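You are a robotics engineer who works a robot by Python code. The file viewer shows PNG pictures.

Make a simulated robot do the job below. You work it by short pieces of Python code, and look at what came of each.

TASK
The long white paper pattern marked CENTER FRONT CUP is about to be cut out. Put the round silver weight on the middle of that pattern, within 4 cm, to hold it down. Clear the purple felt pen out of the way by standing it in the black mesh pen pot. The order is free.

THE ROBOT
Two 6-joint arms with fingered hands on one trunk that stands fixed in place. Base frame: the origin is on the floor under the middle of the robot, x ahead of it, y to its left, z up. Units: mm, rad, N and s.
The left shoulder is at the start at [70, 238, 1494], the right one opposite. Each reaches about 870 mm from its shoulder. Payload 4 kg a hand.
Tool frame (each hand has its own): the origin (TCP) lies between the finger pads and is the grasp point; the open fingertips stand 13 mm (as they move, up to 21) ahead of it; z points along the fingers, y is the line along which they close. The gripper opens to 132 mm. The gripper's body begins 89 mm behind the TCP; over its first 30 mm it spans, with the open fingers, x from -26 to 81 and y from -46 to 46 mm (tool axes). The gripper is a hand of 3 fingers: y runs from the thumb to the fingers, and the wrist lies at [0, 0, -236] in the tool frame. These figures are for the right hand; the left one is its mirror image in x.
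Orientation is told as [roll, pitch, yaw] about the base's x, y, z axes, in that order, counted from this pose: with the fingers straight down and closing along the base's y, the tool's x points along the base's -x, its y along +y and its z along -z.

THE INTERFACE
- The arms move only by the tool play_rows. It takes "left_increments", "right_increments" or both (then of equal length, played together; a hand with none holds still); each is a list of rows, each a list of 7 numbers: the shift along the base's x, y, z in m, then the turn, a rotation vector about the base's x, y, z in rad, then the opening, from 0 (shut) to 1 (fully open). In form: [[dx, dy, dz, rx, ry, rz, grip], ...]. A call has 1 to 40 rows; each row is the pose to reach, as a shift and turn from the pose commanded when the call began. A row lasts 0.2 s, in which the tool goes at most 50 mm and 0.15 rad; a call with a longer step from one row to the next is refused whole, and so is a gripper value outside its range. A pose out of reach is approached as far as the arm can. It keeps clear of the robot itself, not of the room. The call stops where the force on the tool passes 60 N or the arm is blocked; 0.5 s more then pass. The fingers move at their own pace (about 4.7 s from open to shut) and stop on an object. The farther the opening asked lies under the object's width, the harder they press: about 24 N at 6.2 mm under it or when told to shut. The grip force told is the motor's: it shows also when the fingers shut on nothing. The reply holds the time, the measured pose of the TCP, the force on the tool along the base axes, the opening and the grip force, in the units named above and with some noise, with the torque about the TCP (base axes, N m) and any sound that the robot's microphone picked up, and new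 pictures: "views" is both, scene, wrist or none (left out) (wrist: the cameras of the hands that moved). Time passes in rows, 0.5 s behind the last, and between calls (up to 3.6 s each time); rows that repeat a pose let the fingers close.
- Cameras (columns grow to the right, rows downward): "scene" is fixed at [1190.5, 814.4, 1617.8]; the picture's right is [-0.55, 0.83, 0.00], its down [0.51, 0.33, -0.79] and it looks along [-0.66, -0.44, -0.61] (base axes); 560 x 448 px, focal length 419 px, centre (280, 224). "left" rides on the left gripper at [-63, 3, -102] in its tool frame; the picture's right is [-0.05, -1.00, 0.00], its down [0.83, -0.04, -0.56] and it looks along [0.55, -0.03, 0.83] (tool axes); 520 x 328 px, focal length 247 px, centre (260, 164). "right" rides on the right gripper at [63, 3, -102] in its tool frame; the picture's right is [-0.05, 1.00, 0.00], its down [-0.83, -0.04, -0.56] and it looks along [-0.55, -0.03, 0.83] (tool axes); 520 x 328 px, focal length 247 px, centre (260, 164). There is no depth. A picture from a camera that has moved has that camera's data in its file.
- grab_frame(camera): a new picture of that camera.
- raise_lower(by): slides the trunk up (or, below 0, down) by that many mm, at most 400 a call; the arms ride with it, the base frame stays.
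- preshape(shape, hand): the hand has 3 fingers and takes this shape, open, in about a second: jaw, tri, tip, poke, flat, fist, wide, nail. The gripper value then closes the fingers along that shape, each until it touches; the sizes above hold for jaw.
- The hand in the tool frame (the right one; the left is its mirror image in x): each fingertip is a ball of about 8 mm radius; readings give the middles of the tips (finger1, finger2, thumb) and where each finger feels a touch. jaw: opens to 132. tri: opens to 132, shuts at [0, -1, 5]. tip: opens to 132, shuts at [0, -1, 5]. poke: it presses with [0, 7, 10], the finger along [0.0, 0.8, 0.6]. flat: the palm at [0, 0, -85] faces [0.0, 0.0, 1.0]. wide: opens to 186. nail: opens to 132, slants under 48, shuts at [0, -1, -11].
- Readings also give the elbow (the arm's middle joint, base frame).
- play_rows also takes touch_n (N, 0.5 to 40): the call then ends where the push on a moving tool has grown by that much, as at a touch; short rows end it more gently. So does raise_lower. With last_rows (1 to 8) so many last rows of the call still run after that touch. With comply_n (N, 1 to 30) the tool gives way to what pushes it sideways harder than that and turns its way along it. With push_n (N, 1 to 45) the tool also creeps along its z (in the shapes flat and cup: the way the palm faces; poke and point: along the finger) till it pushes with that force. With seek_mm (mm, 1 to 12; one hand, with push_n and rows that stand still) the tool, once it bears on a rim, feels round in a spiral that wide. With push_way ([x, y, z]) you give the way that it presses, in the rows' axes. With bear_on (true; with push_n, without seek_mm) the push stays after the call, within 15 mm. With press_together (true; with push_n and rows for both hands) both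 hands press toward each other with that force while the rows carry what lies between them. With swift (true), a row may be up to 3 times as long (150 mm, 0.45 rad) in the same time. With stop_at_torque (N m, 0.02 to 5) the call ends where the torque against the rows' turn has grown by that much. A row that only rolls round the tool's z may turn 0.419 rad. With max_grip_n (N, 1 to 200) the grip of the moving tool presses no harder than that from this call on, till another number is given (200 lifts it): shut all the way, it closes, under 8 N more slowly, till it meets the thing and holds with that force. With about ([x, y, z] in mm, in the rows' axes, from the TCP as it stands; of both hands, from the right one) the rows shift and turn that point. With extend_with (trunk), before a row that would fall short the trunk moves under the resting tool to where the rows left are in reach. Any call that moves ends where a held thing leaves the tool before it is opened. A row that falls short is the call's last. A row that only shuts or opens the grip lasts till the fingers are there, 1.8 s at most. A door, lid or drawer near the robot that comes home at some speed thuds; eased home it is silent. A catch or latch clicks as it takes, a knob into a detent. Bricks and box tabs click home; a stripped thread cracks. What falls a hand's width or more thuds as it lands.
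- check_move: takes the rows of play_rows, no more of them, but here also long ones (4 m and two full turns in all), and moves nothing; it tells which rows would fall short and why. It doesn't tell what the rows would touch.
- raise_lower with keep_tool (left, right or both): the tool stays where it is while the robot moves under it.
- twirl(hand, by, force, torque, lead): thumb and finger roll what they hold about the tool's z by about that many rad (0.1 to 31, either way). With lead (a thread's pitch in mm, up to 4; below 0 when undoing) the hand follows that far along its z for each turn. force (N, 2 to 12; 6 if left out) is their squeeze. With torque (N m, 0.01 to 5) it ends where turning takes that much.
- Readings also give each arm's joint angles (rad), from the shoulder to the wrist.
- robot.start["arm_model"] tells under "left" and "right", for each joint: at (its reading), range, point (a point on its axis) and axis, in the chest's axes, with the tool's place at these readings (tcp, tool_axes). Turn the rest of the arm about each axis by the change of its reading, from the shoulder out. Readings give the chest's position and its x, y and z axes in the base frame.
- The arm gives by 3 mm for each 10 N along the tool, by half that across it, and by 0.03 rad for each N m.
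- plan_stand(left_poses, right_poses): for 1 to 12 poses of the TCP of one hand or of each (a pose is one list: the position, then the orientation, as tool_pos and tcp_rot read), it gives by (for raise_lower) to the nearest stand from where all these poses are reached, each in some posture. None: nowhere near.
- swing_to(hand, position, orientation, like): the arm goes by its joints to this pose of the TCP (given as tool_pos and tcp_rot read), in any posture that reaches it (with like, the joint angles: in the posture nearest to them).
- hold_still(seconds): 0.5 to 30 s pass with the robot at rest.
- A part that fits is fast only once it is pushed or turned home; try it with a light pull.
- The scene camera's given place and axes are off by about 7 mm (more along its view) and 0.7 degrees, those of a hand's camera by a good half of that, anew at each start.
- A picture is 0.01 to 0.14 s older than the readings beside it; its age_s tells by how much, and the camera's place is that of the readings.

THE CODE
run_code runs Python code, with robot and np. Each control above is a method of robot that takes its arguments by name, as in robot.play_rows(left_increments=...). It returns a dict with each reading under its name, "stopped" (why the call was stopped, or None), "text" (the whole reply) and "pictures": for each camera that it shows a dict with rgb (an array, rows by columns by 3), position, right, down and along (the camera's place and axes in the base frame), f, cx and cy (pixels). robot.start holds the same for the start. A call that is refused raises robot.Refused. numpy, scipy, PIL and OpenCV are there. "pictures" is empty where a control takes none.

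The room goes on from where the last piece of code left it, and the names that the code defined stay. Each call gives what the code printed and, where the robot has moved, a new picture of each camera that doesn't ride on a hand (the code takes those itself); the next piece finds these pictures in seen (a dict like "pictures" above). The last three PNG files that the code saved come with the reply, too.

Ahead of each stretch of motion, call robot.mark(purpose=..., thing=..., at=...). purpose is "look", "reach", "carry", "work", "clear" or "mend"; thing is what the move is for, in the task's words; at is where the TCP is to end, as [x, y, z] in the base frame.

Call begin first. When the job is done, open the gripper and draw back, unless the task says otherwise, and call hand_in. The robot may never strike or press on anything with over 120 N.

Request:
begin()

```text
The code runs in /workdir/runs/start0.
time_s: 0.0
left_tool_pos: [387.3, 488.1, 1128.3]
left_tcp_rot: [-0.001, 0.003, 0.0]
left_wrist_force: [0.1, -0.6, 0.1]
left_ft_torque: [-0.03, 0.02, 0.02]
left_width: 131.8
left_gripper_force: 0.0
left_shape: jaw
left_fingertips: [[-11.7, 74.6, 4.6], [12.1, 73.9, 4.9], [0.2, -75.4, 3.6]]
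left_joint angles: [-0.41, 1.597, 0.0, 1.894, -1.684, 1.175, -1.22]
left_elbow: [102.3, 556.1, 1488.7]
right_tool_pos: [655.5, -236.2, 1159.1]
right_tcp_rot: [-0.001, 0.002, 0.0]
right_wrist_force: [-0.5, 0.9, 0.2]
right_ft_torque: [0.02, -0.02, 0.0]
right_width: 131.9
right_gripper_force: 0.0
right_shape: jaw
right_fingertips: [[12.0, 73.9, 4.8], [-12.0, 73.6, 5.3], [0.2, -75.0, 4.0]]
right_joint angles: [0.929, 0.0, 0.0, 0.967, 0.0, -1.894, -1.571]
right_elbow: [344.0, -237.8, 1326.3]
trunk travel left (down, up): [-940.0, 0.0]
chest position: [3.4, 1.9, 1494.0]
chest axes: [[1.0, 0.0, -0.0027], [0.0, 1.0, -0.0012], [0.0027, 0.0012, 1.0]]
at 0 s; pictures: scene
```

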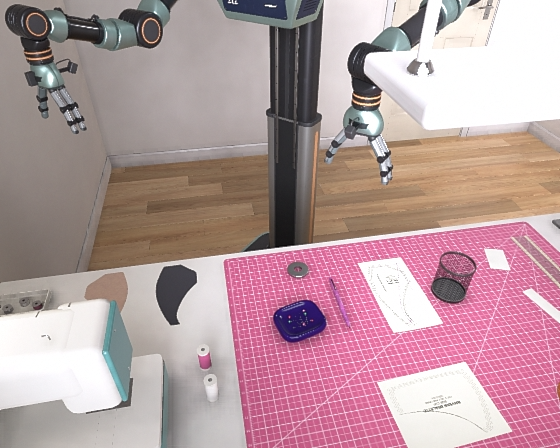

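```python
from PIL import Image
import json
print(robot.start.keys())
print(robot.start["arm_model"])
P={}
for c in ["scene","left","right"]:
    r=robot.grab_frame(camera=c)
    p=r["pictures"][c]
    P[c]=p
    print(c,{k:v for k,v in p.items() if k!='rgb'})
im=Image.fromarray(P['scene']['rgb'])
im.crop((250,210,560,448)).resize((1240,952),Image.LANCZOS).save('scene_crop.png')
Image.fromarray(P['left']['rgb']).resize((1040,656),Image.LANCZOS).save('left.png')
Image.fromarray(P['right']['rgb']).resize((1040,656),Image.LANCZOS).save('right.png')
```

```text
dict_keys(['stopped', 'text', 'time_s', 'left_tool_pos', 'left_tcp_rot', 'left_wrist_force', 'left_ft_torque', 'left_width', 'left_gripper_force', 'left_shape', 'left_fingertips', 'left_joint angles', 'left_elbow', 'right_tool_pos', 'right_tcp_rot', 'right_wrist_force', 'right_ft_torque', 'right_width', 'right_gripper_force', 'right_shape', 'right_fingertips', 'right_joint angles', 'right_elbow', 'trunk travel left (down, up)', 'chest position', 'chest axes', 'pictures', 'arm_model'])
{'left': {'at': [-0.41015, 1.59628, 0.0, 1.89316, -1.68424, 1.17443, -1.22033], 'range': [[-1.15192, 2.96706], [-0.40143, 2.56563], [0.0, 0.0], [0.03491, 2.51327], [-2.86234, 2.86234], [-2.00713, 2.00713], [-3.00197, 3.00197]], 'point': [[65.9, 166.2, 0.8], [65.9, 236.0, 0.9], [66.9, 332.1, 3.2], [96.6, 556.4, -3.1], [193.2, 552.8, -44.9], [379.3, 485.0, -127.2], [379.5, 485.1, -182.2]], 'axis': [[0.0, -1.0, -0.0012], [0.9181, 0.0005, -0.3963], [0.0, 0.0, 0.0], [-0.3961, 0.0264, -0.9178], [-0.8677, 0.3163, 0.3836], [0.3434, 0.9392, 0.0023], [-0.0033, -0.0012, 1.0]], 'slides': [False, False, False, False, False, False, False], 'tcp': [380.1, 485.3, -363.5], 'tool_axes': [[-1.0, 0.0, -0.0033], [0.0, 1.0, 0.0012], [0.0033, 0.0012, -1.0]]},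 'right': {'at': [0.92834, 0.00052, 0.0, 0.96639, 0.00035, -1.89316, -1.5708], 'range': [[-1.15192, 2.96706], [-0.40143, 2.56563], [0.0, 0.0], [0.03491, 2.51327], [-2.86234, 2.86234], [-2.00713, 2.00713], [-3.00197, 3.00197]], 'point': [[65.9, -169.6, 0.4], [65.9, -239.4, 0.3], [143.1, -239.4, -57.1], [341.0, -239.4, -167.0], [446.2, -239.4, -162.9], [649.3, -239.5, -94.1], [649.6, -239.5, -149.1]], 'axis': [[0.0, -1.0, -0.0012], [-0.5969, 0.0009, -0.8023], [0.0, 0.0, 0.0], [-0.0004, -1.0, -0.0009], [0.9471, -0.0006, 0.3209], [-0.0003, -1.0, -0.0012], [0.0044, 0.0012, -1.0]], 'slides': [False, False, False, False, False, False, False], 'tcp': [650.4, -239.2, -330.4], 'tool_axes': [[-1.0, 0.0002, -0.0044], [0.0002, 1.0, 0.0012], [0.0044, 0.0012, -1.0]]}}
scene {'position': array([1190.5,  814.4, 1617.8]), 'right': array([-0.5503,  0.835 ,  0.    ]), 'down': array([ 0.5076,  0.3345, -0.794 ]), 'along': array([-0.663 , -0.437 , -0.6079]), 'f': 418.9, 'cx': 280.0, 'cy': 224.0, 'age_s': 0.109}
left {'position': array([ 449.2,  490.4, 1230.9]), 'right': array([ 0.0516, -0.9986,  0.0012]), 'down': array([-0.8297, -0.0422,  0.5566]), 'along': array([-0.5558, -0.0298, -0.8308]), 'f': 246.9, 'cx': 260.0, 'cy': 164.0, 'age_s': 0.096}
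right {'position': array([ 593.8, -233.6, 1261.7]), 'right': array([5.240e-02, 9.986e-01, 2.000e-04]), 'down': array([ 0.8319, -0.0437,  0.5532]), 'along': array([ 0.5525, -0.0288, -0.833 ]), 'f': 246.9, 'cx': 260.0, 'cy': 164.0, 'age_s': 0.12}
at 0 s; pictures: scene_crop.png, left.png, right.png
```

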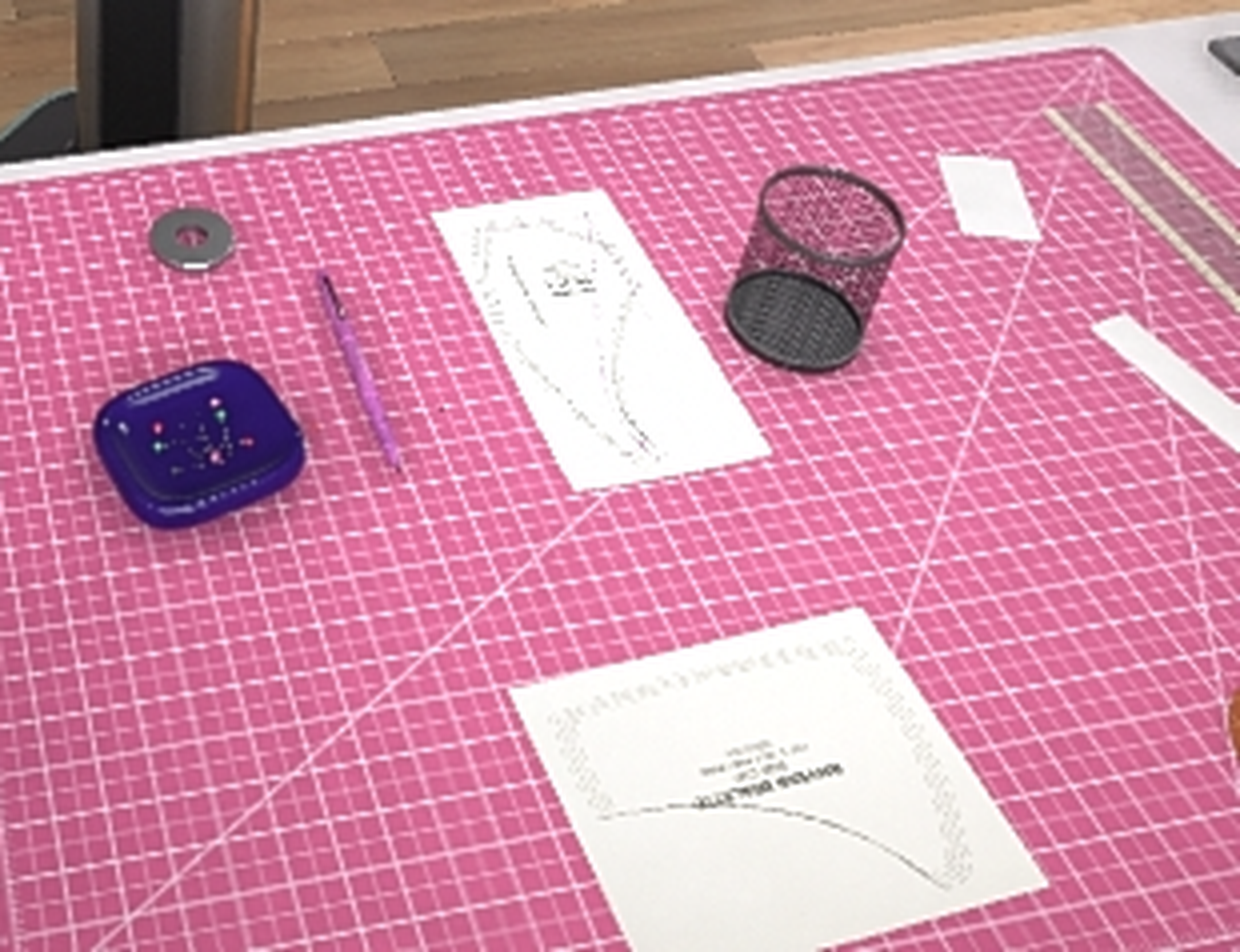

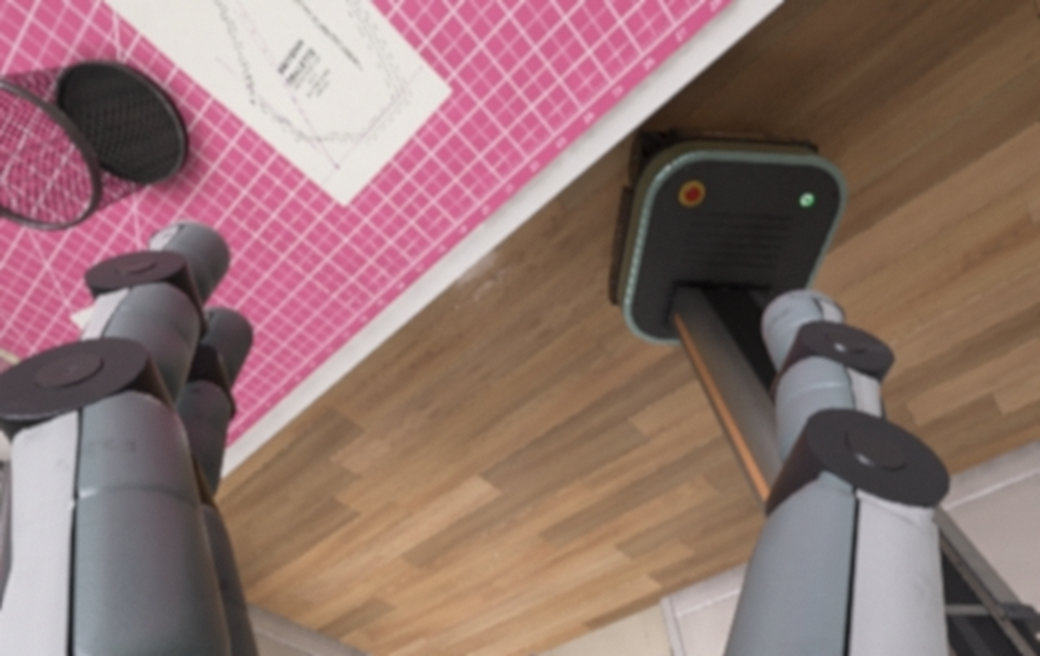

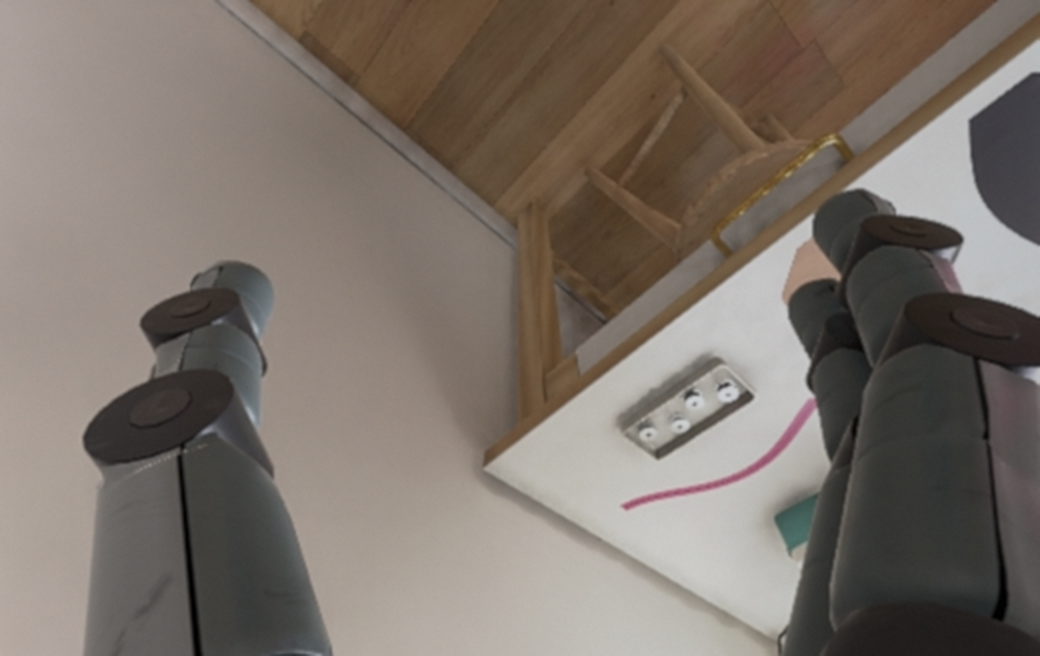

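```python
def ray(p,u,v):
    d=np.array(p['along'])+np.array(p['right'])*(u-p['cx'])/p['f']+np.array(p['down'])*(v-p['cy'])/p['f']
    return np.array(p['position'],float),d/np.linalg.norm(d)
def onz(p,u,v,z):
    o,d=ray(p,u,v); return o+d*(z-o[2])/d[2]
def tri(rs):
    A=np.zeros((3,3));b=np.zeros(3)
    for o,d in rs:
        M=np.eye(3)-np.outer(d,d);A+=M;b+=M@o
    x=np.linalg.solve(A,b)
    return x,[np.linalg.norm(np.cross(x-o,d)) for o,d in rs]
def proj(p,X):
    d=np.array(X,float)-p['position']
    z=d@p['along']
    return np.array([p['cx']+p['f']*(d@p['right'])/z,p['cy']+p['f']*(d@p['down'])/z]).T
np.set_printoptions(precision=3,suppress=True)
S=P['scene'];L=P['left']
print(tri([ray(S,358,263.25),ray(L,225.5,46)]))
print(tri([ray(S,400.5,257.25),ray(L,172.5,103)]))
print('pot bottom',tri([ray(S,250+795/4,210+321/4),ray(L,122/2,122/2)]))
def avg(c,n=8):
    fr=[robot.grab_frame(camera=c)["pictures"][c] for i in range(n)]
    p=dict(fr[-1]); p['rgb']=np.mean([f['rgb'].astype(float) for f in fr],0).round().astype(np.uint8)
    for k in ['position','right','down','along']: p[k]=np.mean([f[k] for f in fr],0)
    return p
S=avg('scene');L0=avg('left')
def crop(p,box,s,name):
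    Image.fromarray(p['rgb']).crop(box).resize((int((box[2]-box[0])*s),int((box[3]-box[1])*s)),Image.BICUBIC).save(name)
crop(S,(0,0,560,448),2.4,'a.png')
crop(S,(265,250,375,350),10,'b.png')
crop(L0,(0,0,260,164),5,'c.png')
print(robot.grab_frame(camera='scene')['text'])
```

```text
(array([392.253, 535.292, 858.59 ]), [np.float64(0.9041780167309347), np.float64(0.9041780167310229)])
(array([305.828, 620.593, 856.766]), [np.float64(1.1537510091292986), np.float64(1.1537510091296936)])
pot bottom (array([362.057, 765.167, 862.269]), [np.float64(0.1283171659604806), np.float64(0.1283171659606269)])
taken
at 0 s; pictures: a.png, b.png, c.png
```

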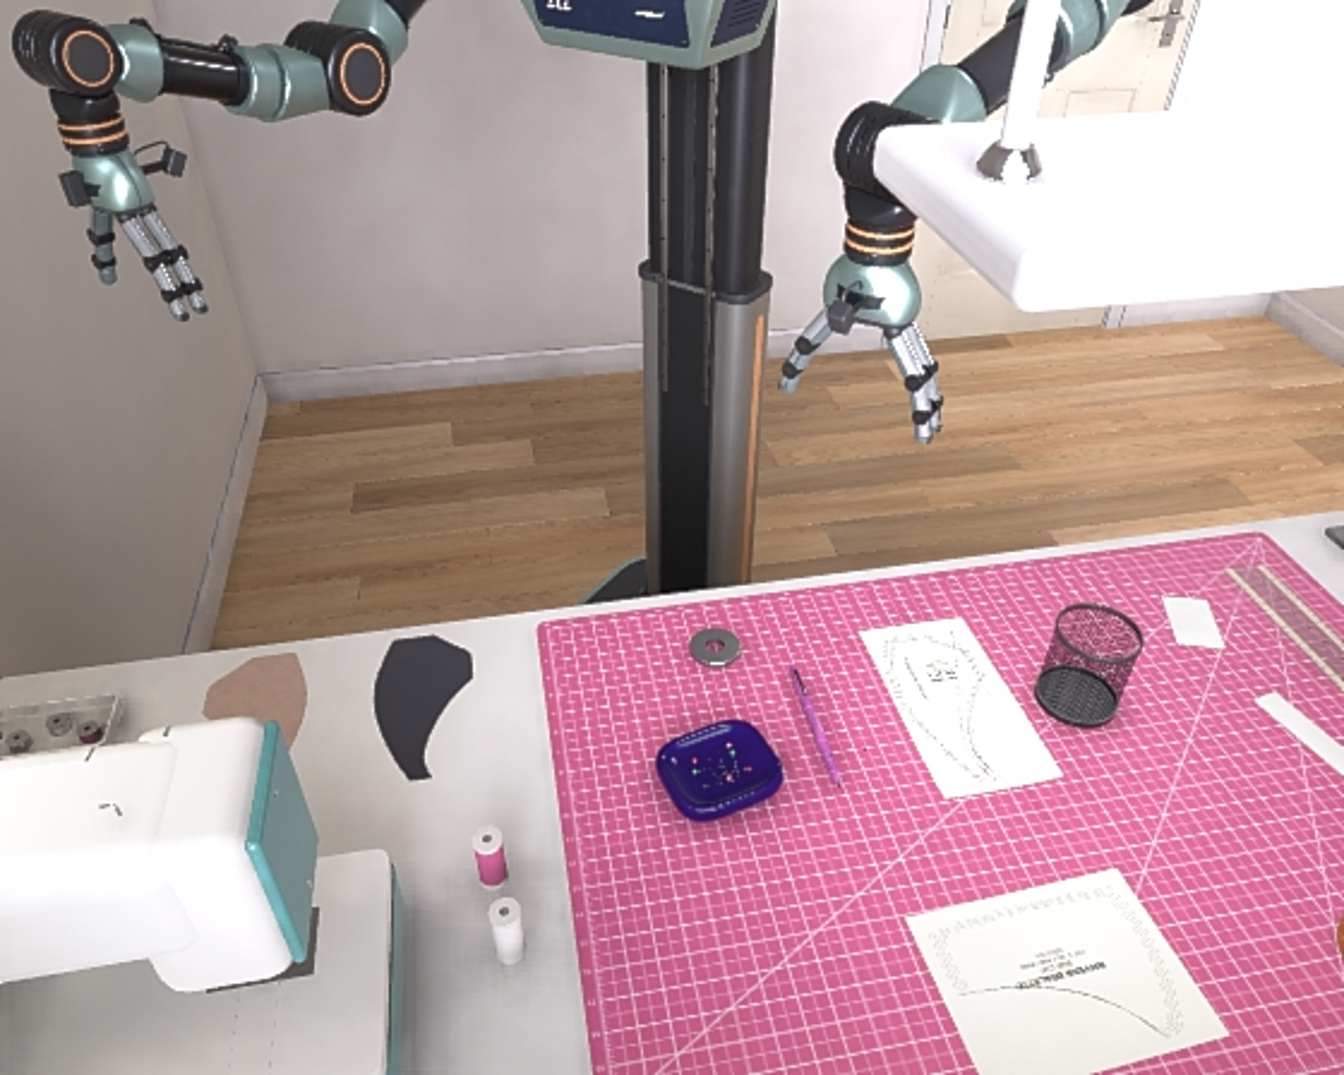

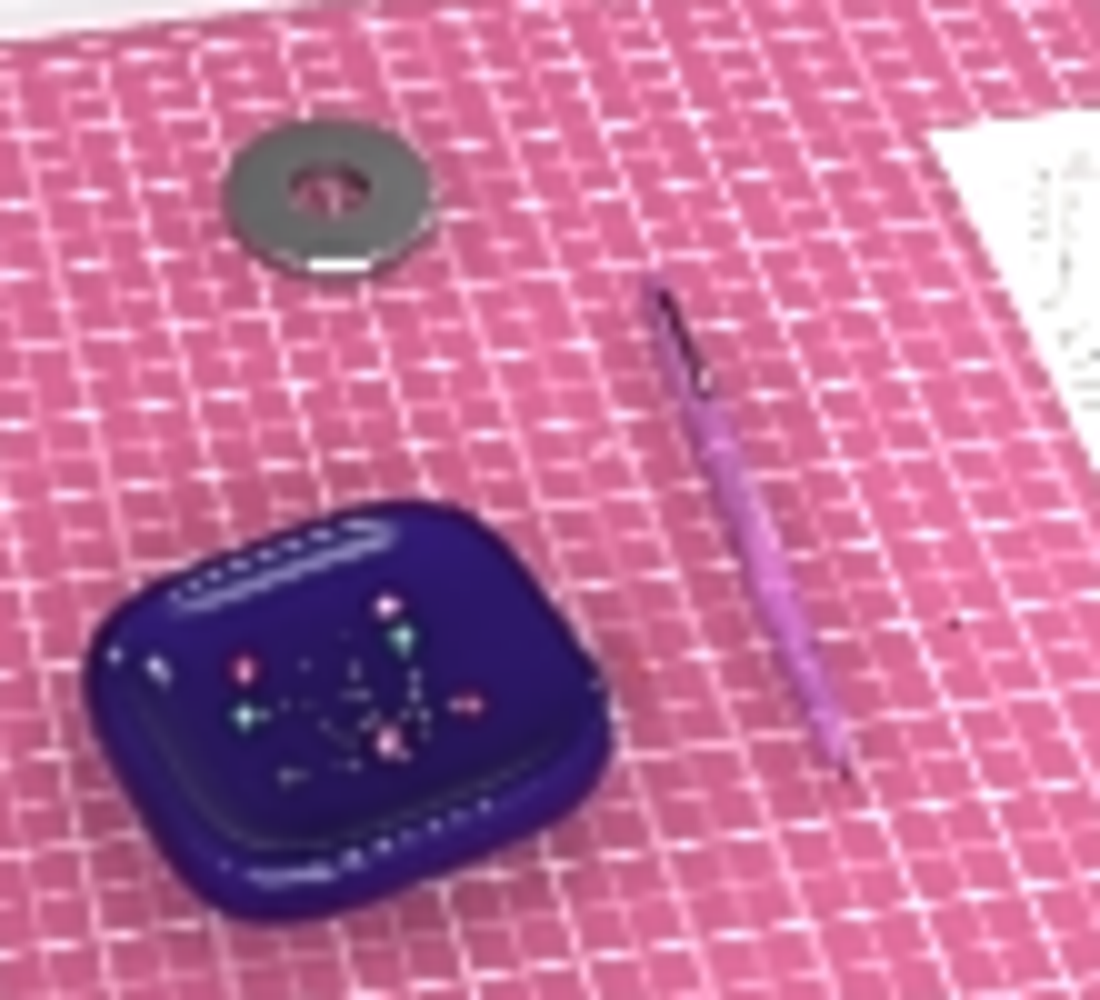

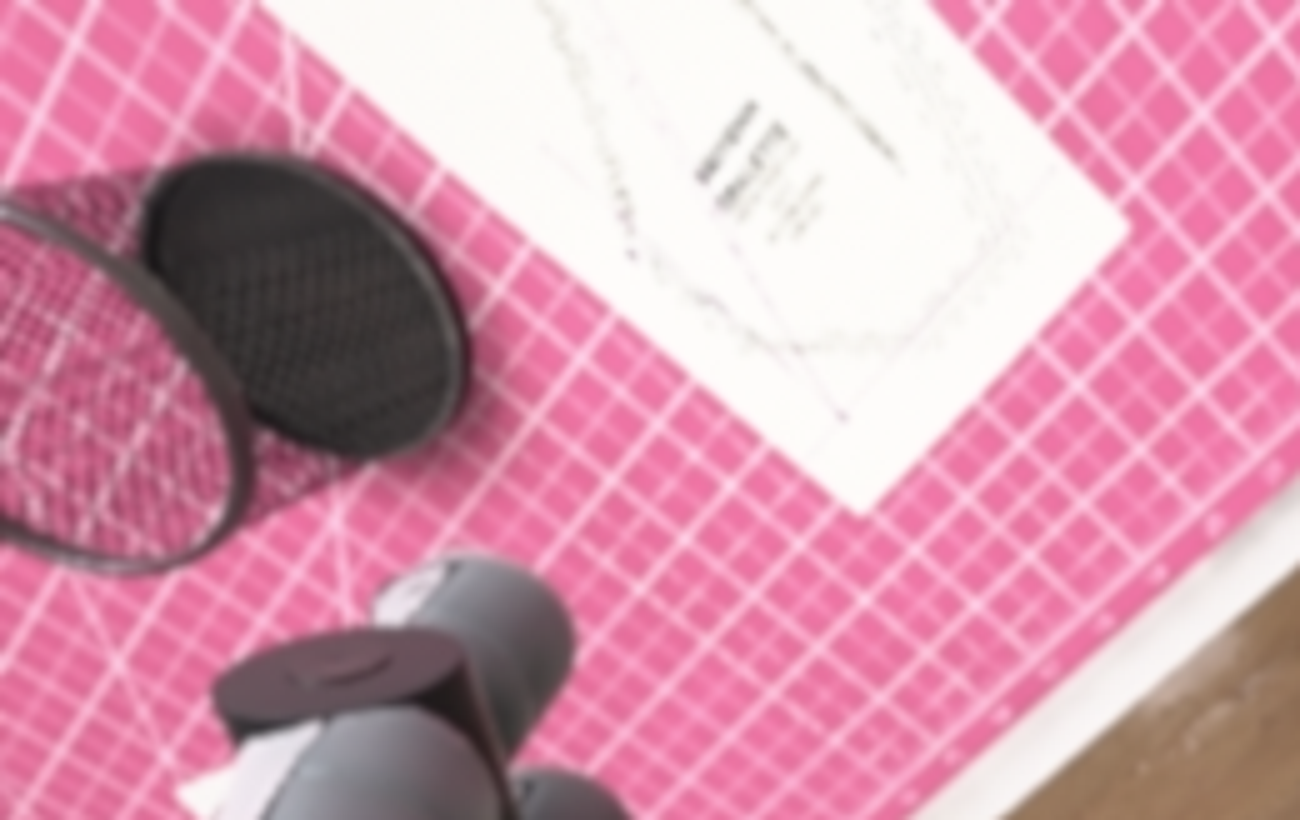

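```python
ZT=858
print('weight',onz(S,265+33,250+19.0,ZT+5), np.linalg.norm(onz(S,265+22.2,250+19.5,ZT+5)-onz(S,265+43.8,250+19.5,ZT+5)))
a=onz(S,265+65.2,250+27.6,ZT+5);b=onz(S,265+84.7,250+77.8,ZT+5)
print('pen cap',a,'tip',b,np.linalg.norm(a-b),np.degrees(np.arctan2(*(b-a)[1::-1])))
cs=np.array([onz(S,*q,ZT) for q in [(358,263.25),(400.5,257.25),(443,323.25),(394,332.75)]])
print(cs,cs.mean(0),[np.linalg.norm(cs[i]-cs[i-1]) for i in range(4)])
print('dish',[onz(S,265+u/10,250+v/10,ZT+15) for u,v in [(90,660),(430,500),(615,730),(260,915)]])
for z in [940,950,960,970]: print('rim',z,onz(S,250+832/4,210+214/4,z),np.linalg.norm(onz(S,250+758/4,210+207/4,z)-onz(S,250+907/4,210+221/4,z)))
print('edge',onz(S,0,281,ZT),onz(S,560,213,ZT))
for z in [1200,1300,1350,1400,1450,1500]:
    print(z,[onz(S,u/2.4,v/2.4,z).round() for u,v in [(878,130),(1022,255),(1170,112),(1344,240),(1010,170)]])
```

```text
weight [502.205 416.758 863.   ] 56.07103645644565
pen cap [484.104 501.483 863.   ] tip [600.668 612.551 863.   ] 161.0066987910986 43.61663814383326
[[391.045 535.802 858.   ]
 [306.033 621.592 858.   ]
 [468.077 783.058 858.   ]
 [554.884 699.666 858.   ]] [430.01  660.029 858.   ] [np.float64(231.7207652555471), np.float64(120.77659441596431), np.float64(228.7562709836447), np.float64(120.37300662196056)]
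dish [array([672.909, 456.895, 873.   ]), array([588.591, 496.949, 873.   ]), array([624.914, 566.064, 873.   ]), array([710.71 , 526.342, 873.   ])]
rim 940 [347.709 764.12  940.   ] 85.05128566633437
rim 950 [360.143 764.862 950.   ] 83.79647177335221
rim 960 [372.577 765.604 960.   ] 82.54165788036994
rim 970 [385.011 766.346 970.   ] 81.28684398738784
edge [ 950.548 -193.388  858.   ] [-160.921  959.804  858.   ]
1200 [array([-243.,  228., 1200.]), array([ 107.,  553., 1200.]), array([-578.,  561., 1200.]), array([-133.,  839., 1200.]), array([-169.,  448., 1200.])]
1300 [array([ 100.,  368., 1300.]), array([ 367.,  616., 1300.]), array([-155.,  621., 1300.]), array([ 184.,  833., 1300.]), array([ 156.,  536., 1300.])]
1350 [array([ 271.,  438., 1350.]), array([ 496.,  647., 1350.]), array([  57.,  652., 1350.]), array([ 342.,  830., 1350.]), array([ 319.,  579., 1350.])]
1400 [array([ 443.,  509., 1400.]), array([ 626.,  678., 1400.]), array([ 269.,  682., 1400.]), array([ 501.,  827., 1400.]), array([ 482.,  623., 1400.])]
1450 [array([ 615.,  579., 1450.]), array([ 756.,  710., 1450.]), array([ 480.,  713., 1450.]), array([ 659.,  824., 1450.]), array([ 644.,  667., 1450.])]
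1500 [array([ 786.,  649., 1500.]), array([ 885.,  741., 1500.]), array([ 692.,  743., 1500.]), array([ 817.,  821., 1500.]), array([ 807.,  711., 1500.])]
at 0 s; pictures: none, as the robot has not moved
```

```python
from scipy.spatial.transform import Rotation as Ro
from scipy.optimize import least_squares
M=robot.start['arm_model']['left']
q0=np.array(M['at']);PT=np.array(M['point']);AX=np.array(M['axis']);RG=np.array(M['range'])
def fk(q):
    R=np.eye(3);t=np.zeros(3);pts=[]
    for i in range(7):
        pts.append(R@PT[i]+t)
        if i==2: continue
        Ri=Ro.from_rotvec(AX[i]/np.linalg.norm(AX[i])*(q[i]-q0[i])).as_matrix()
        t=R@(PT[i]-Ri@PT[i])+t;R=R@Ri
    return R@np.array(M['tcp'])+t,R@np.array(M['tool_axes']).T,np.array(pts)
R0=np.diag([-1.,1,-1])
def Rt(rpy): return Ro.from_euler('xyz',rpy).as_matrix()@R0
def rpy(R): return Ro.from_matrix(R@R0.T).as_euler('xyz')
idx=[0,1,3,4,5,6]
def ik(pos,R,ch,qi):
    def f(x):
        q=np.zeros(7);q[idx]=x;p,Rr,_=fk(q)
        return np.r_[p+ch-pos,200*Ro.from_matrix(Rr@R.T).as_rotvec()]
    s=least_squares(f,qi[idx],bounds=(RG[idx,0],RG[idx,1]))
    q=np.zeros(7);q[idx]=s.x
    return q,np.linalg.norm(s.fun),fk(q)[2]+ch
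d=np.radians
for dz in [-200,-260,-300]:
    ch=np.array([3.4,1.9,1494+dz]);q=q0.copy();print(dz)
    for n,p,o in [('start',[387,488,1128],[0,0,0]),('w',[502,417,871],[0,0,d(20)]),('pat',[430,660,871],[0,0,d(43)]),('pen',[571,584,860],[0,0,d(43.6)]),('mid',[470,680,1020],[0,d(-35),d(52)]),('over',[368,775,1090],[0,d(-70),d(60)]),('in',[368,775,975],[0,d(-70),d(60)])]:
        q,e,pts=ik(np.array(p),Rt(o),ch,q);print(n,q,round(e,1),pts[3].round(),pts[5].round())
print(robot.plan_stand(left_poses=[[502,417,871,0,0,d(20)],[430,660,871,0,0,d(43)],[571,584,855,0,0,d(43.6)],[368,775,1090,0,d(-70),d(60)],[368,775,975,0,d(-70),d(60)]])['text'])
```

```text
-200
start [ 0.206  1.571  0.     1.899 -1.498  1.801 -1.234] 8.8 [  99.  558. 1301.] [ 400.  485. 1365.]
w [ 0.345  0.505  0.     1.509 -2.646  1.864 -1.253] 0.0 [ 193.  393. 1041.] [ 502.  417. 1107.]
pat [ 0.327  0.961  0.     1.006 -2.253  1.555 -1.275] 0.0 [ 157.  501. 1131.] [ 430.  660. 1107.]
pen [ 1.051  0.574  0.     0.234 -2.862  1.362 -1.38 ] 1.6 [ 318.  412. 1188.] [ 569.  583. 1097.]
mid [-0.239  1.571  0.     1.626 -2.158  1.084 -0.383] 13.4 [  98.  558. 1288.] [ 406.  571. 1214.]
over [-0.57   1.681  0.     1.681 -2.862  1.372  0.431] 87.4 [ 113.  556. 1309.] [ 380.  552. 1138.]
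in [-1.084  1.912  0.     1.6   -2.862  1.161  0.966] 55.4 [ 178.  540. 1319.] [ 333.  560. 1043.]
-260
start [ 0.249  1.752  0.     1.875 -1.321  1.757 -1.266] 0.0 [  84.  553. 1299.] [ 387.  488. 1364.]
w [ 0.406  0.554  0.     1.603 -2.579  2.007 -1.202] 0.0 [205. 407. 997.] [ 502.  417. 1107.]
pat [ 0.318  1.062  0.     1.127 -2.158  1.657 -1.207] 0.0 [ 147.  518. 1097.] [ 430.  660. 1107.]
pen [ 0.936  0.618  0.     0.603 -2.791  1.632 -1.308] 0.0 [ 298.  424. 1105.] [ 571.  584. 1096.]
mid [-0.053  1.571  0.     1.625 -2.096  1.264 -0.494] 19.3 [  99.  558. 1234.] [ 415.  571. 1218.]
over [-0.295  1.596  0.     1.695 -2.862  1.491  0.153] 100.7 [ 100.  558. 1234.] [ 404.  549. 1143.]
in [-0.794  1.763  0.     1.653 -2.862  1.261  0.656] 71.8 [ 134.  552. 1257.] [ 357.  557. 1032.]
-300
start [ 0.181  1.98   0.     1.817 -1.131  1.652 -1.345] 0.0 [  75.  532. 1326.] [ 387.  488. 1364.]
w [-0.87   2.562  0.     1.646 -0.631  0.641 -1.155] 0.0 [ 293.  413. 1346.] [ 502.  417. 1107.]
pat [-0.826  2.022  0.     1.178 -0.833  0.973 -1.251] 0.0 [ 192.  526. 1268.] [ 430.  660. 1107.]
pen [-1.152  2.444  0.     0.996 -0.335  0.862 -1.258] 20.6 [ 306.  444. 1268.] [ 545.  570. 1103.]
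mid [ 0.068  1.571  0.     1.622 -2.069  1.368 -0.56 ] 19.0 [  99.  558. 1197.] [ 415.  572. 1220.]
over [-0.08   1.571  0.     1.679 -2.787  1.556 -0.074] 105.4 [  99.  558. 1193.] [ 415.  554. 1168.]
in [-0.632  1.702  0.     1.675 -2.862  1.342  0.493] 83.3 [ 118.  556. 1212.] [ 374.  553. 1025.]
by: None
at 0 s; pictures: scene
```

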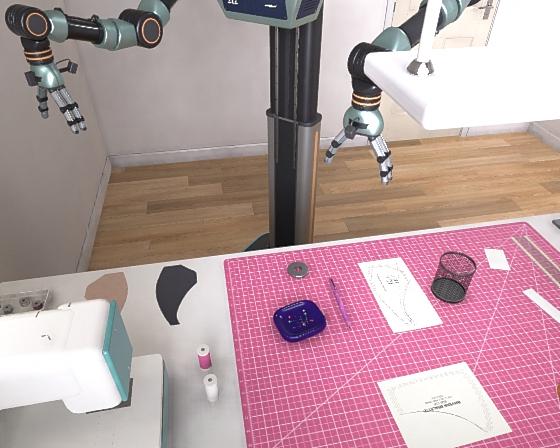

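```python
rng=np.random.default_rng(0)
# analytic IK (ideal geometry), refined numerically where needed
SH=np.array([65.9,236.0,0.9])
def rot(a,t): return Ro.from_rotvec(np.array(a)/np.linalg.norm(a)*t).as_matrix()
qz=np.zeros(7)
def axes(q):
    R=np.eye(3);out=[]
    for i in range(7):
        out.append(R@AX[i])
        if i!=2: R=R@rot(AX[i],q[i]-q0[i])
    return np.array(out)
pz,Rz,ptz=fk(qz);print(pz,Rz,ptz,axes(qz),sep='\n')
```

```text
[  68.3    236.841 -871.371]
[[-0.     1.     0.003]
 [ 1.     0.     0.001]
 [ 0.001  0.003 -1.   ]]
[[  65.9    166.2      0.8  ]
 [  65.894  236.       0.899]
 [  66.204  236.068  -95.234]
 [  96.677  236.36  -319.518]
 [  67.066  236.454 -420.587]
 [  67.679  236.632 -635.07 ]
 [  67.824  236.651 -690.07 ]]
[[ 0.    -1.    -0.001]
 [ 1.     0.     0.003]
 [ 0.     0.     0.   ]
 [ 0.    -1.    -0.001]
 [-0.003 -0.001  1.   ]
 [-0.    -1.    -0.001]
 [-0.003 -0.001  1.   ]]
at 0 s; pictures: none, as the robot has not moved
```

```python
E=np.array([30,0,-320.5]);Wf=np.array([-30,0,-315.5]);RZ=np.array([[0,1,0],[1,0,0],[0,0,-1.]])
l1=np.linalg.norm(E);l2=np.linalg.norm(Wf);off=np.arctan2(30,320.5)+np.arctan2(30,315.5)
def Ry(t): c,s=np.cos(t),np.sin(t);return np.array([[c,0,s],[0,1,0],[-s,0,c]])
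def Rx(t): c,s=np.cos(t),np.sin(t);return np.array([[1,0,0],[0,c,-s],[0,s,c]])
def Rzz(t): c,s=np.cos(t),np.sin(t);return np.array([[c,-s,0],[s,c,0],[0,0,1]])
wrap=lambda a:(a+np.pi)%(2*np.pi)-np.pi
def aik(pos,R,dz):
    sh=SH+np.array([3.4,1.9,1494+dz]);w=np.array(pos,float)-236.3*R[:,2]-sh
    D=np.linalg.norm(w);c=(D*D-l1*l1-l2*l2)/(2*l1*l2)
    out={}
    if abs(c)>1: return out
    q4=np.arccos(c)+off;v=E+Ry(-q4)@Wf
    s=w[1]/-v[2]
    if abs(s)>1: return out
    for bi,q2 in enumerate([np.arcsin(s),np.pi-np.arcsin(s)]):
        u=Rx(q2)@v
        q1=wrap(np.arctan2(w[2],w[0])-np.arctan2(u[2],u[0]))
        Ra=Ry(-q1)@Rx(q2);Rw=(Ra@Ry(-q4)).T@R@RZ.T
        for wi,sg in enumerate([1,-1]):
            q6=sg*np.arccos(np.clip(Rw[2,2],-1,1));sb=np.sin(-q6)
            q5=np.arctan2(Rw[1,2]/sb,Rw[0,2]/sb);q7=np.arctan2(Rw[2,1]/sb,-Rw[2,0]/sb)
            q=np.array([q1,q2,0,q4,q5,q6,q7])
            m=min((q-RG[:,0])[idx].min(),(RG[:,1]-q)[idx].min())
            out[(bi,wi)]=(q,m,sh+Ra@E)
    return out
print(aik([387.3,488.1,1128.3],Rt([0,0,0]),0))
for dz in [-100,-150,-200,-230,-260,-300]:
    print('dz',dz)
    for n,p,o in [('w',[502,417,871],[0,0,d(20)]),('w+',[502,417,930],[0,0,d(20)]),('pat',[430,660,871],[0,0,d(43)]),('pat+',[430,660,920],[0,0,d(43)]),('penT',[567,580,860],[0,0,d(43.6)]),('penC',[517,532,860],[0,0,d(43.6)])]:
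        for k,(q,m,el) in aik(p,Rt(o),dz).items():
            if m>-0.05: print('  ',n,k,q[idx],round(m,2),el.round())
```

```text
([  83.369,  552.325, 1427.378])), (1, 0): (array([-0.533,  1.766,  0.   ,  1.874, -1.562,  1.006, -1.217]), np.float64(0.6187323446014781), array([ 126.703,  552.325, 1533.137])), (1, 1): (array([-0.533,  1.766,  0.   ,  1.874,  1.58 , -1.006,  1.924]), np.float64(0.6187323446014781), array([ 126.703,  552.325, 1533.137]))}
dz -100
   w (0, 0) [ 0.318  0.413  1.258 -2.75   1.601 -1.346] 0.11 [ 190.  367. 1125.]
   w (0, 1) [ 0.318  0.413  1.258  0.391 -1.601  1.796] 0.41 [ 190.  367. 1125.]
   w+ (0, 0) [ 0.324  0.468  1.422 -2.691  1.761 -1.29 ] 0.17 [ 189.  382. 1133.]
   w+ (0, 1) [ 0.324  0.468  1.422  0.451 -1.761  1.852] 0.25 [ 189.  382. 1133.]
   pat (0, 0) [ 0.488  0.784  0.601 -2.442  1.317 -1.466] 0.42 [ 202.  464. 1209.]
   pat (0, 1) [ 0.488  0.784  0.601  0.7   -1.317  1.676] 0.57 [ 202.  464. 1209.]
   pat+ (0, 0) [ 0.379  0.871  0.848 -2.344  1.453 -1.355] 0.52 [ 173.  483. 1214.]
   pat+ (0, 1) [ 0.379  0.871  0.848  0.798 -1.453  1.787] 0.55 [ 173.  483. 1214.]
   penC (0, 0) [ 0.552  0.541  0.756 -2.68   1.399 -1.2  ] 0.18 [ 239.  403. 1177.]
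   penC (0, 1) [ 0.552  0.541  0.756  0.462 -1.399  1.941] 0.61 [ 239.  403. 1177.]
dz -150
   w (0, 0) [ 0.321  0.46   1.4   -2.701  1.737 -1.298] 0.16 [ 188.  380. 1082.]
   w (0, 1) [ 0.321  0.46   1.4    0.441 -1.737  1.843] 0.27 [ 188.  380. 1082.]
   w+ (0, 0) [ 0.354  0.513  1.526 -2.636  1.886 -1.245] 0.12 [ 194.  395. 1093.]
   w+ (0, 1) [ 0.354  0.513  1.526  0.506 -1.886  1.897] 0.12 [ 194.  395. 1093.]
   pat (0, 0) [ 0.377  0.873  0.852 -2.342  1.455 -1.353] 0.52 [ 173.  484. 1165.]
   pat (0, 1) [ 0.377  0.873  0.852  0.8   -1.455  1.789] 0.55 [ 173.  484. 1165.]
   pat+ (0, 0) [ 0.33   0.96   1.004 -2.254  1.553 -1.276] 0.45 [ 157.  501. 1181.]
   pat+ (0, 1) [ 0.33   0.96   1.004  0.887 -1.553  1.866] 0.45 [ 157.  501. 1181.]
   penC (0, 0) [ 0.501  0.597  0.971 -2.626  1.557 -1.133] 0.24 [ 223.  418. 1127.]
   penC (0, 1) [ 0.501  0.597  0.971  0.516 -1.557  2.009] 0.45 [ 223.  418. 1127.]
dz -200
   w (0, 0) [ 0.347  0.505  1.509 -2.646  1.864 -1.253] 0.14 [ 193.  393. 1041.]
   w (0, 1) [ 0.347  0.505  1.509  0.496 -1.864  1.889] 0.14 [ 193.  393. 1041.]
   w+ (0, 0) [ 0.408  0.554  1.603 -2.58   2.005 -1.203] 0.0 [ 205.  406. 1057.]
   w+ (0, 1) [ 0.408  0.554  1.603  0.561 -2.005  1.938] 0.0 [ 205.  406. 1057.]
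   w+ (1, 0) [-0.985  2.588  1.603 -0.58   0.559 -1.19 ] -0.02 [ 313.  406. 1421.]
   w+ (1, 1) [-0.985  2.588  1.603  2.561 -0.559  1.951] -0.02 [ 313.  406. 1421.]
   pat (0, 0) [ 0.33   0.962  1.007 -2.253  1.555 -1.274] 0.45 [ 157.  501. 1131.]
   pat (0, 1) [ 0.33   0.962  1.007  0.889 -1.555  1.867] 0.45 [ 157.  501. 1131.]
   pat+ (0, 0) [ 0.319  1.046  1.109 -2.174  1.639 -1.217] 0.37 [ 148.  515. 1152.]
   pat+ (0, 1) [ 0.319  1.046  1.109  0.968 -1.639  1.925] 0.37 [ 148.  515. 1152.]
   pat+ (1, 0) [-1.052  2.096  1.109 -0.613  0.841 -1.364] 0.1 [ 224.  515. 1348.]
   pat+ (1, 1) [-1.052  2.096  1.109  2.528 -0.841  1.778] 0.1 [ 224.  515. 1348.]
   penT (0, 0) [ 0.964  0.58   0.384 -2.821  1.437 -1.348] 0.04 [ 307.  414. 1167.]
   penT (0, 1) [ 0.964  0.58   0.384  0.321 -1.437  1.793] 0.35 [ 307.  414. 1167.]
   penC (0, 0) [ 0.493  0.65   1.116 -2.575  1.689 -1.081] 0.29 [ 217.  432. 1084.]
   penC (0, 1) [ 0.493  0.65   1.116  0.567 -1.689  2.061] 0.32 [ 217.  432. 1084.]
dz -230
   w (0, 0) [ 0.374  0.531  1.561 -2.612  1.937 -1.227] 0.07 [ 198.  400. 1019.]
   w (0, 1) [ 0.374  0.531  1.561  0.529 -1.937  1.915] 0.07 [ 198.  400. 1019.]
   w (1, 0) [-1.073  2.61   1.561 -0.522  0.506 -1.232] -0.04 [ 326.  400. 1371.]
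   w (1, 1) [-1.073  2.61   1.561  2.619 -0.506  1.91 ] -0.04 [ 326.  400. 1371.]
   w+ (1, 0) [-0.898  2.568  1.636 -0.623  0.619 -1.16 ] -0.0 [ 298.  412. 1409.]
   w+ (1, 1) [-0.898  2.568  1.636  2.519 -0.619  1.981] -0.0 [ 298.  412. 1409.]
   pat (0, 0) [ 0.319  1.014  1.074 -2.203  1.607 -1.237] 0.4 [ 151.  510. 1113.]
   pat (0, 1) [ 0.319  1.014  1.074  0.939 -1.607  1.905] 0.4 [ 151.  510. 1113.]
   pat (1, 0) [-1.143  2.128  1.074 -0.512  0.802 -1.418] 0.01 [ 236.  510. 1308.]
   pat (1, 1) [-1.143  2.128  1.074  2.629 -0.802  1.723] 0.01 [ 236.  510. 1308.]
   pat+ (0, 0) [ 0.329  1.092  1.154 -2.133  1.69  -1.19 ] 0.32 [ 145.  522. 1135.]
   pat+ (0, 1) [ 0.329  1.092  1.154  1.008 -1.69   1.951] 0.32 [ 145.  522. 1135.]
   pat+ (1, 0) [-0.913  2.05   1.154 -0.754  0.915 -1.291] 0.24 [ 205.  522. 1331.]
   pat+ (1, 1) [-0.913  2.05   1.154  2.388 -0.915  1.851] 0.24 [ 205.  522. 1331.]
   penT (0, 0) [ 0.903  0.605  0.573 -2.782  1.568 -1.308] 0.08 [ 295.  420. 1125.]
   penT (0, 1) [ 0.903  0.605  0.573  0.36  -1.568  1.834] 0.44 [ 295.  420. 1125.]
   penC (0, 0) [ 0.504  0.68   1.182 -2.547  1.761 -1.055] 0.25 [ 216.  439. 1061.]
   penC (0, 1) [ 0.504  0.68   1.182  0.595 -1.761  2.087] 0.25 [ 216.  439. 1061.]
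dz -260
   w (0, 0) [ 0.409  0.555  1.604 -2.579  2.008 -1.203] -0.0 [205. 407. 997.]
   w (0, 1) [ 0.409  0.555  1.604  0.563 -2.008  1.939] -0.0 [205. 407. 997.]
   w (1, 0) [-0.982  2.587  1.604 -0.582  0.561 -1.189] -0.02 [ 313.  407. 1361.]
   w (1, 1) [-0.982  2.587  1.604  2.56  -0.561  1.953] -0.02 [ 313.  407. 1361.]
   w+ (1, 0) [-0.814  2.552  1.661 -0.65   0.683 -1.142] 0.01 [ 284.  416. 1396.]
   w+ (1, 1) [-0.814  2.552  1.661  2.492 -0.683  1.999] 0.01 [ 284.  416. 1396.]
   pat (0, 0) [ 0.321  1.063  1.127 -2.158  1.658 -1.206] 0.35 [ 147.  518. 1097.]
   pat (0, 1) [ 0.321  1.063  1.127  0.984 -1.658  1.935] 0.35 [ 147.  518. 1097.]
   pat (1, 0) [-1.001  2.078  1.127 -0.668  0.866 -1.335] 0.15 [ 217.  518. 1294.]
   pat (1, 1) [-1.001  2.078  1.127  2.474 -0.866  1.807] 0.15 [ 217.  518. 1294.]
   pat+ (0, 0) [ 0.353  1.132  1.187 -2.102  1.743 -1.171] 0.26 [ 145.  528. 1117.]
   pat+ (0, 1) [ 0.353  1.132  1.187  1.039 -1.743  1.97 ] 0.26 [ 145.  528. 1117.]
   pat+ (1, 0) [-0.782  2.01   1.187 -0.868  1.    -1.235] 0.37 [ 187.  528. 1310.]
   pat+ (1, 1) [-0.782  2.01   1.187  2.273 -1.     1.907] 0.37 [ 187.  528. 1310.]
   penT (0, 0) [ 0.891  0.625  0.68  -2.763  1.663 -1.284] 0.1 [ 290.  425. 1095.]
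   penT (0, 1) [ 0.891  0.625  0.68   0.378 -1.663  1.857] 0.34 [ 290.  425. 1095.]
   penC (0, 0) [ 0.525  0.707  1.235 -2.521  1.83  -1.033] 0.18 [ 217.  446. 1039.]
   penC (0, 1) [ 0.525  0.707  1.235  0.621 -1.83   2.108] 0.18 [ 217.  446. 1039.]
   penC (1, 0) [-1.125  2.435  1.235 -0.432  0.732 -1.136] 0.03 [ 302.  446. 1313.]
   penC (1, 1) [-1.125  2.435  1.235  2.709 -0.732  2.006] 0.03 [ 302.  446. 1313.]
dz -300
   w (1, 0) [-0.867  2.561  1.646 -0.635  0.642 -1.153] 0.0 [ 293.  414. 1346.]
   w (1, 1) [-0.867  2.561  1.646  2.507 -0.642  1.989] 0.0 [ 293.  414. 1346.]
   w+ (1, 0) [-0.71   2.539  1.68  -0.664  0.773 -1.133] 0.03 [ 264.  420. 1376.]
   w+ (1, 1) [-0.71   2.539  1.68   2.478 -0.773  2.009] 0.03 [ 264.  420. 1376.]
   pat (0, 0) [ 0.344  1.121  1.179 -2.11   1.726 -1.176] 0.28 [ 145.  526. 1074.]
   pat (0, 1) [ 0.344  1.121  1.179  1.031 -1.726  1.965] 0.28 [ 145.  526. 1074.]
   pat (1, 0) [-0.82   2.021  1.179 -0.837  0.974 -1.25 ] 0.33 [ 192.  526. 1268.]
   pat (1, 1) [-0.82   2.021  1.179  2.305 -0.974  1.892] 0.33 [ 192.  526. 1268.]
   pat+ (0, 0) [ 0.411  1.169  1.214 -2.084  1.823 -1.158] 0.18 [ 147.  533. 1092.]
   pat+ (0, 1) [ 0.411  1.169  1.214  1.057 -1.823  1.983] 0.18 [ 147.  533. 1092.]
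   pat+ (1, 0) [-0.624  1.973  1.214 -0.979  1.118 -1.185] 0.53 [ 167.  533. 1279.]
   pat+ (1, 1) [-0.624  1.973  1.214  2.162 -1.118  1.956] 0.53 [ 167.  533. 1279.]
   penT (0, 0) [ 0.909  0.647  0.771 -2.754  1.769 -1.267] 0.11 [ 289.  431. 1061.]
   penT (0, 1) [ 0.909  0.647  0.771  0.387 -1.769  1.875] 0.24 [ 289.  431. 1061.]
   penC (0, 0) [ 0.567  0.737  1.288 -2.494  1.92  -1.011] 0.09 [ 222.  453. 1011.]
   penC (0, 1) [ 0.567  0.737  1.288  0.648 -1.92   2.131] 0.09 [ 222.  453. 1011.]
   penC (1, 0) [-1.001  2.404  1.288 -0.531  0.8   -1.075] 0.15 [ 285.  453. 1298.]
   penC (1, 1) [-1.001  2.404  1.288  2.611 -0.8    2.067] 0.15 [ 285.  453. 1298.]
at 0 s; pictures: none, as the robot has not moved
```

```python
for dz in [0,-100,-150,-200,-260,-320,-400]:
  print('dz',dz)
  for ph in range(-180,180,15):
    res=[]
    for k in [(0,0),(0,1),(1,0),(1,1)]:
        ms=[]
        for z in [975,1030,1085]:
            pos=np.array([362+10*np.cos(d(ph)),765+10*np.sin(d(ph)),z])
            s=aik(pos,Rt([0,d(-68),d(ph)]),dz)
            if k in s:
                q=s[k][0]; ms.append(min((q-RG[:,0])[idx[:-1]].min(),(RG[:,1]-q)[idx[:-1]].min()))
            else: ms.append(-9)
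        if min(ms)>0: print('   ',ph,k,round(min(ms),2),q[idx])
```

```text
dz 0
    30 (0, 0) 0.2 [-0.947  1.345  1.301  1.824  0.574  1.512]
    30 (0, 1) 0.2 [-0.947  1.345  1.301 -1.318 -0.574 -1.63 ]
    45 (0, 0) 0.28 [-0.868  1.32   1.44   2.424  0.679  0.988]
    45 (0, 1) 0.28 [-0.868  1.32   1.44  -0.717 -0.679 -2.154]
    60 (0, 0) 0.11 [-0.634  1.168  1.489  2.748  0.857  0.558]
    60 (0, 1) 0.52 [-0.634  1.168  1.489 -0.393 -0.857 -2.584]
    75 (0, 0) 0.03 [-0.375  0.993  1.451  2.831  1.088  0.309]
    75 (0, 1) 0.78 [-0.375  0.993  1.451 -0.31  -1.088 -2.832]
    90 (0, 0) 0.08 [-0.118  0.841  1.324  2.779  1.295  0.197]
    90 (0, 1) 0.71 [-0.118  0.841  1.324 -0.362 -1.295 -2.945]
dz -100
    90 (0, 1) 0.52 [-0.31   1.206  1.603  0.002 -1.488 -2.853]
    105 (0, 1) 0.34 [ 0.047  0.94   1.404 -0.238 -1.669 -3.045]
    120 (0, 0) 0.17 [0.342 0.792 1.115 2.695 1.764 0.069]
    120 (0, 1) 0.24 [ 0.342  0.792  1.115 -0.446 -1.764 -3.073]
dz -150
    105 (0, 1) 0.25 [ 0.023  1.067  1.505 -0.111 -1.756 -3.056]
    120 (0, 0) 0.12 [ 0.34   0.867  1.231  2.747  1.857 -0.005]
    120 (0, 1) 0.15 [ 0.34   0.867  1.231 -0.394 -1.857  3.136]
dz -200
    105 (0, 1) 0.18 [ 0.009  1.205  1.578  0.028 -1.824 -3.05 ]
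    120 (0, 0) 0.07 [ 0.367  0.934  1.312  2.781  1.934 -0.083]
    120 (0, 1) 0.07 [ 0.367  0.934  1.312 -0.36  -1.934  3.059]
    135 (0, 0) 0.05 [ 0.676  0.797  0.943  2.516  1.957 -0.053]
    135 (0, 1) 0.05 [ 0.676  0.797  0.943 -0.625 -1.957  3.089]
dz -260
    105 (0, 1) 0.13 [ 0.001  1.383  1.633  0.212 -1.874 -3.029]
    105 (1, 0) 0.21 [-0.351  1.758  1.633 -2.498  1.717  0.462]
    105 (1, 1) 0.21 [-0.351  1.758  1.633  0.644 -1.717 -2.68 ]
    120 (0, 0) 0.0 [ 0.44   0.995  1.371  2.783  2.002 -0.195]
    120 (0, 1) 0.0 [ 0.44   0.995  1.371 -0.359 -2.002  2.947]
dz -320
    120 (1, 0) 0.23 [-0.571  2.124  1.391 -2.     1.686  0.568]
    120 (1, 1) 0.23 [-0.571  2.124  1.391  1.141 -1.686 -2.573]
dz -400
    105 (1, 0) 0.12 [-0.003  1.811  1.621 -2.497  1.852  0.133]
    105 (1, 1) 0.12 [-0.003  1.811  1.621  0.645 -1.852 -3.008]
    120 (1, 0) 0.25 [-0.414  2.161  1.358 -2.015  1.761  0.402]
    120 (1, 1) 0.25 [-0.414  2.161  1.358  1.127 -1.761 -2.739]
    135 (1, 0) 0.22 [-0.719  2.315  1.003 -1.706  1.781  0.407]
    135 (1, 1) 0.22 [-0.719  2.315  1.003  1.436 -1.781 -2.735]
at 0 s; pictures: none, as the robot has not moved
```

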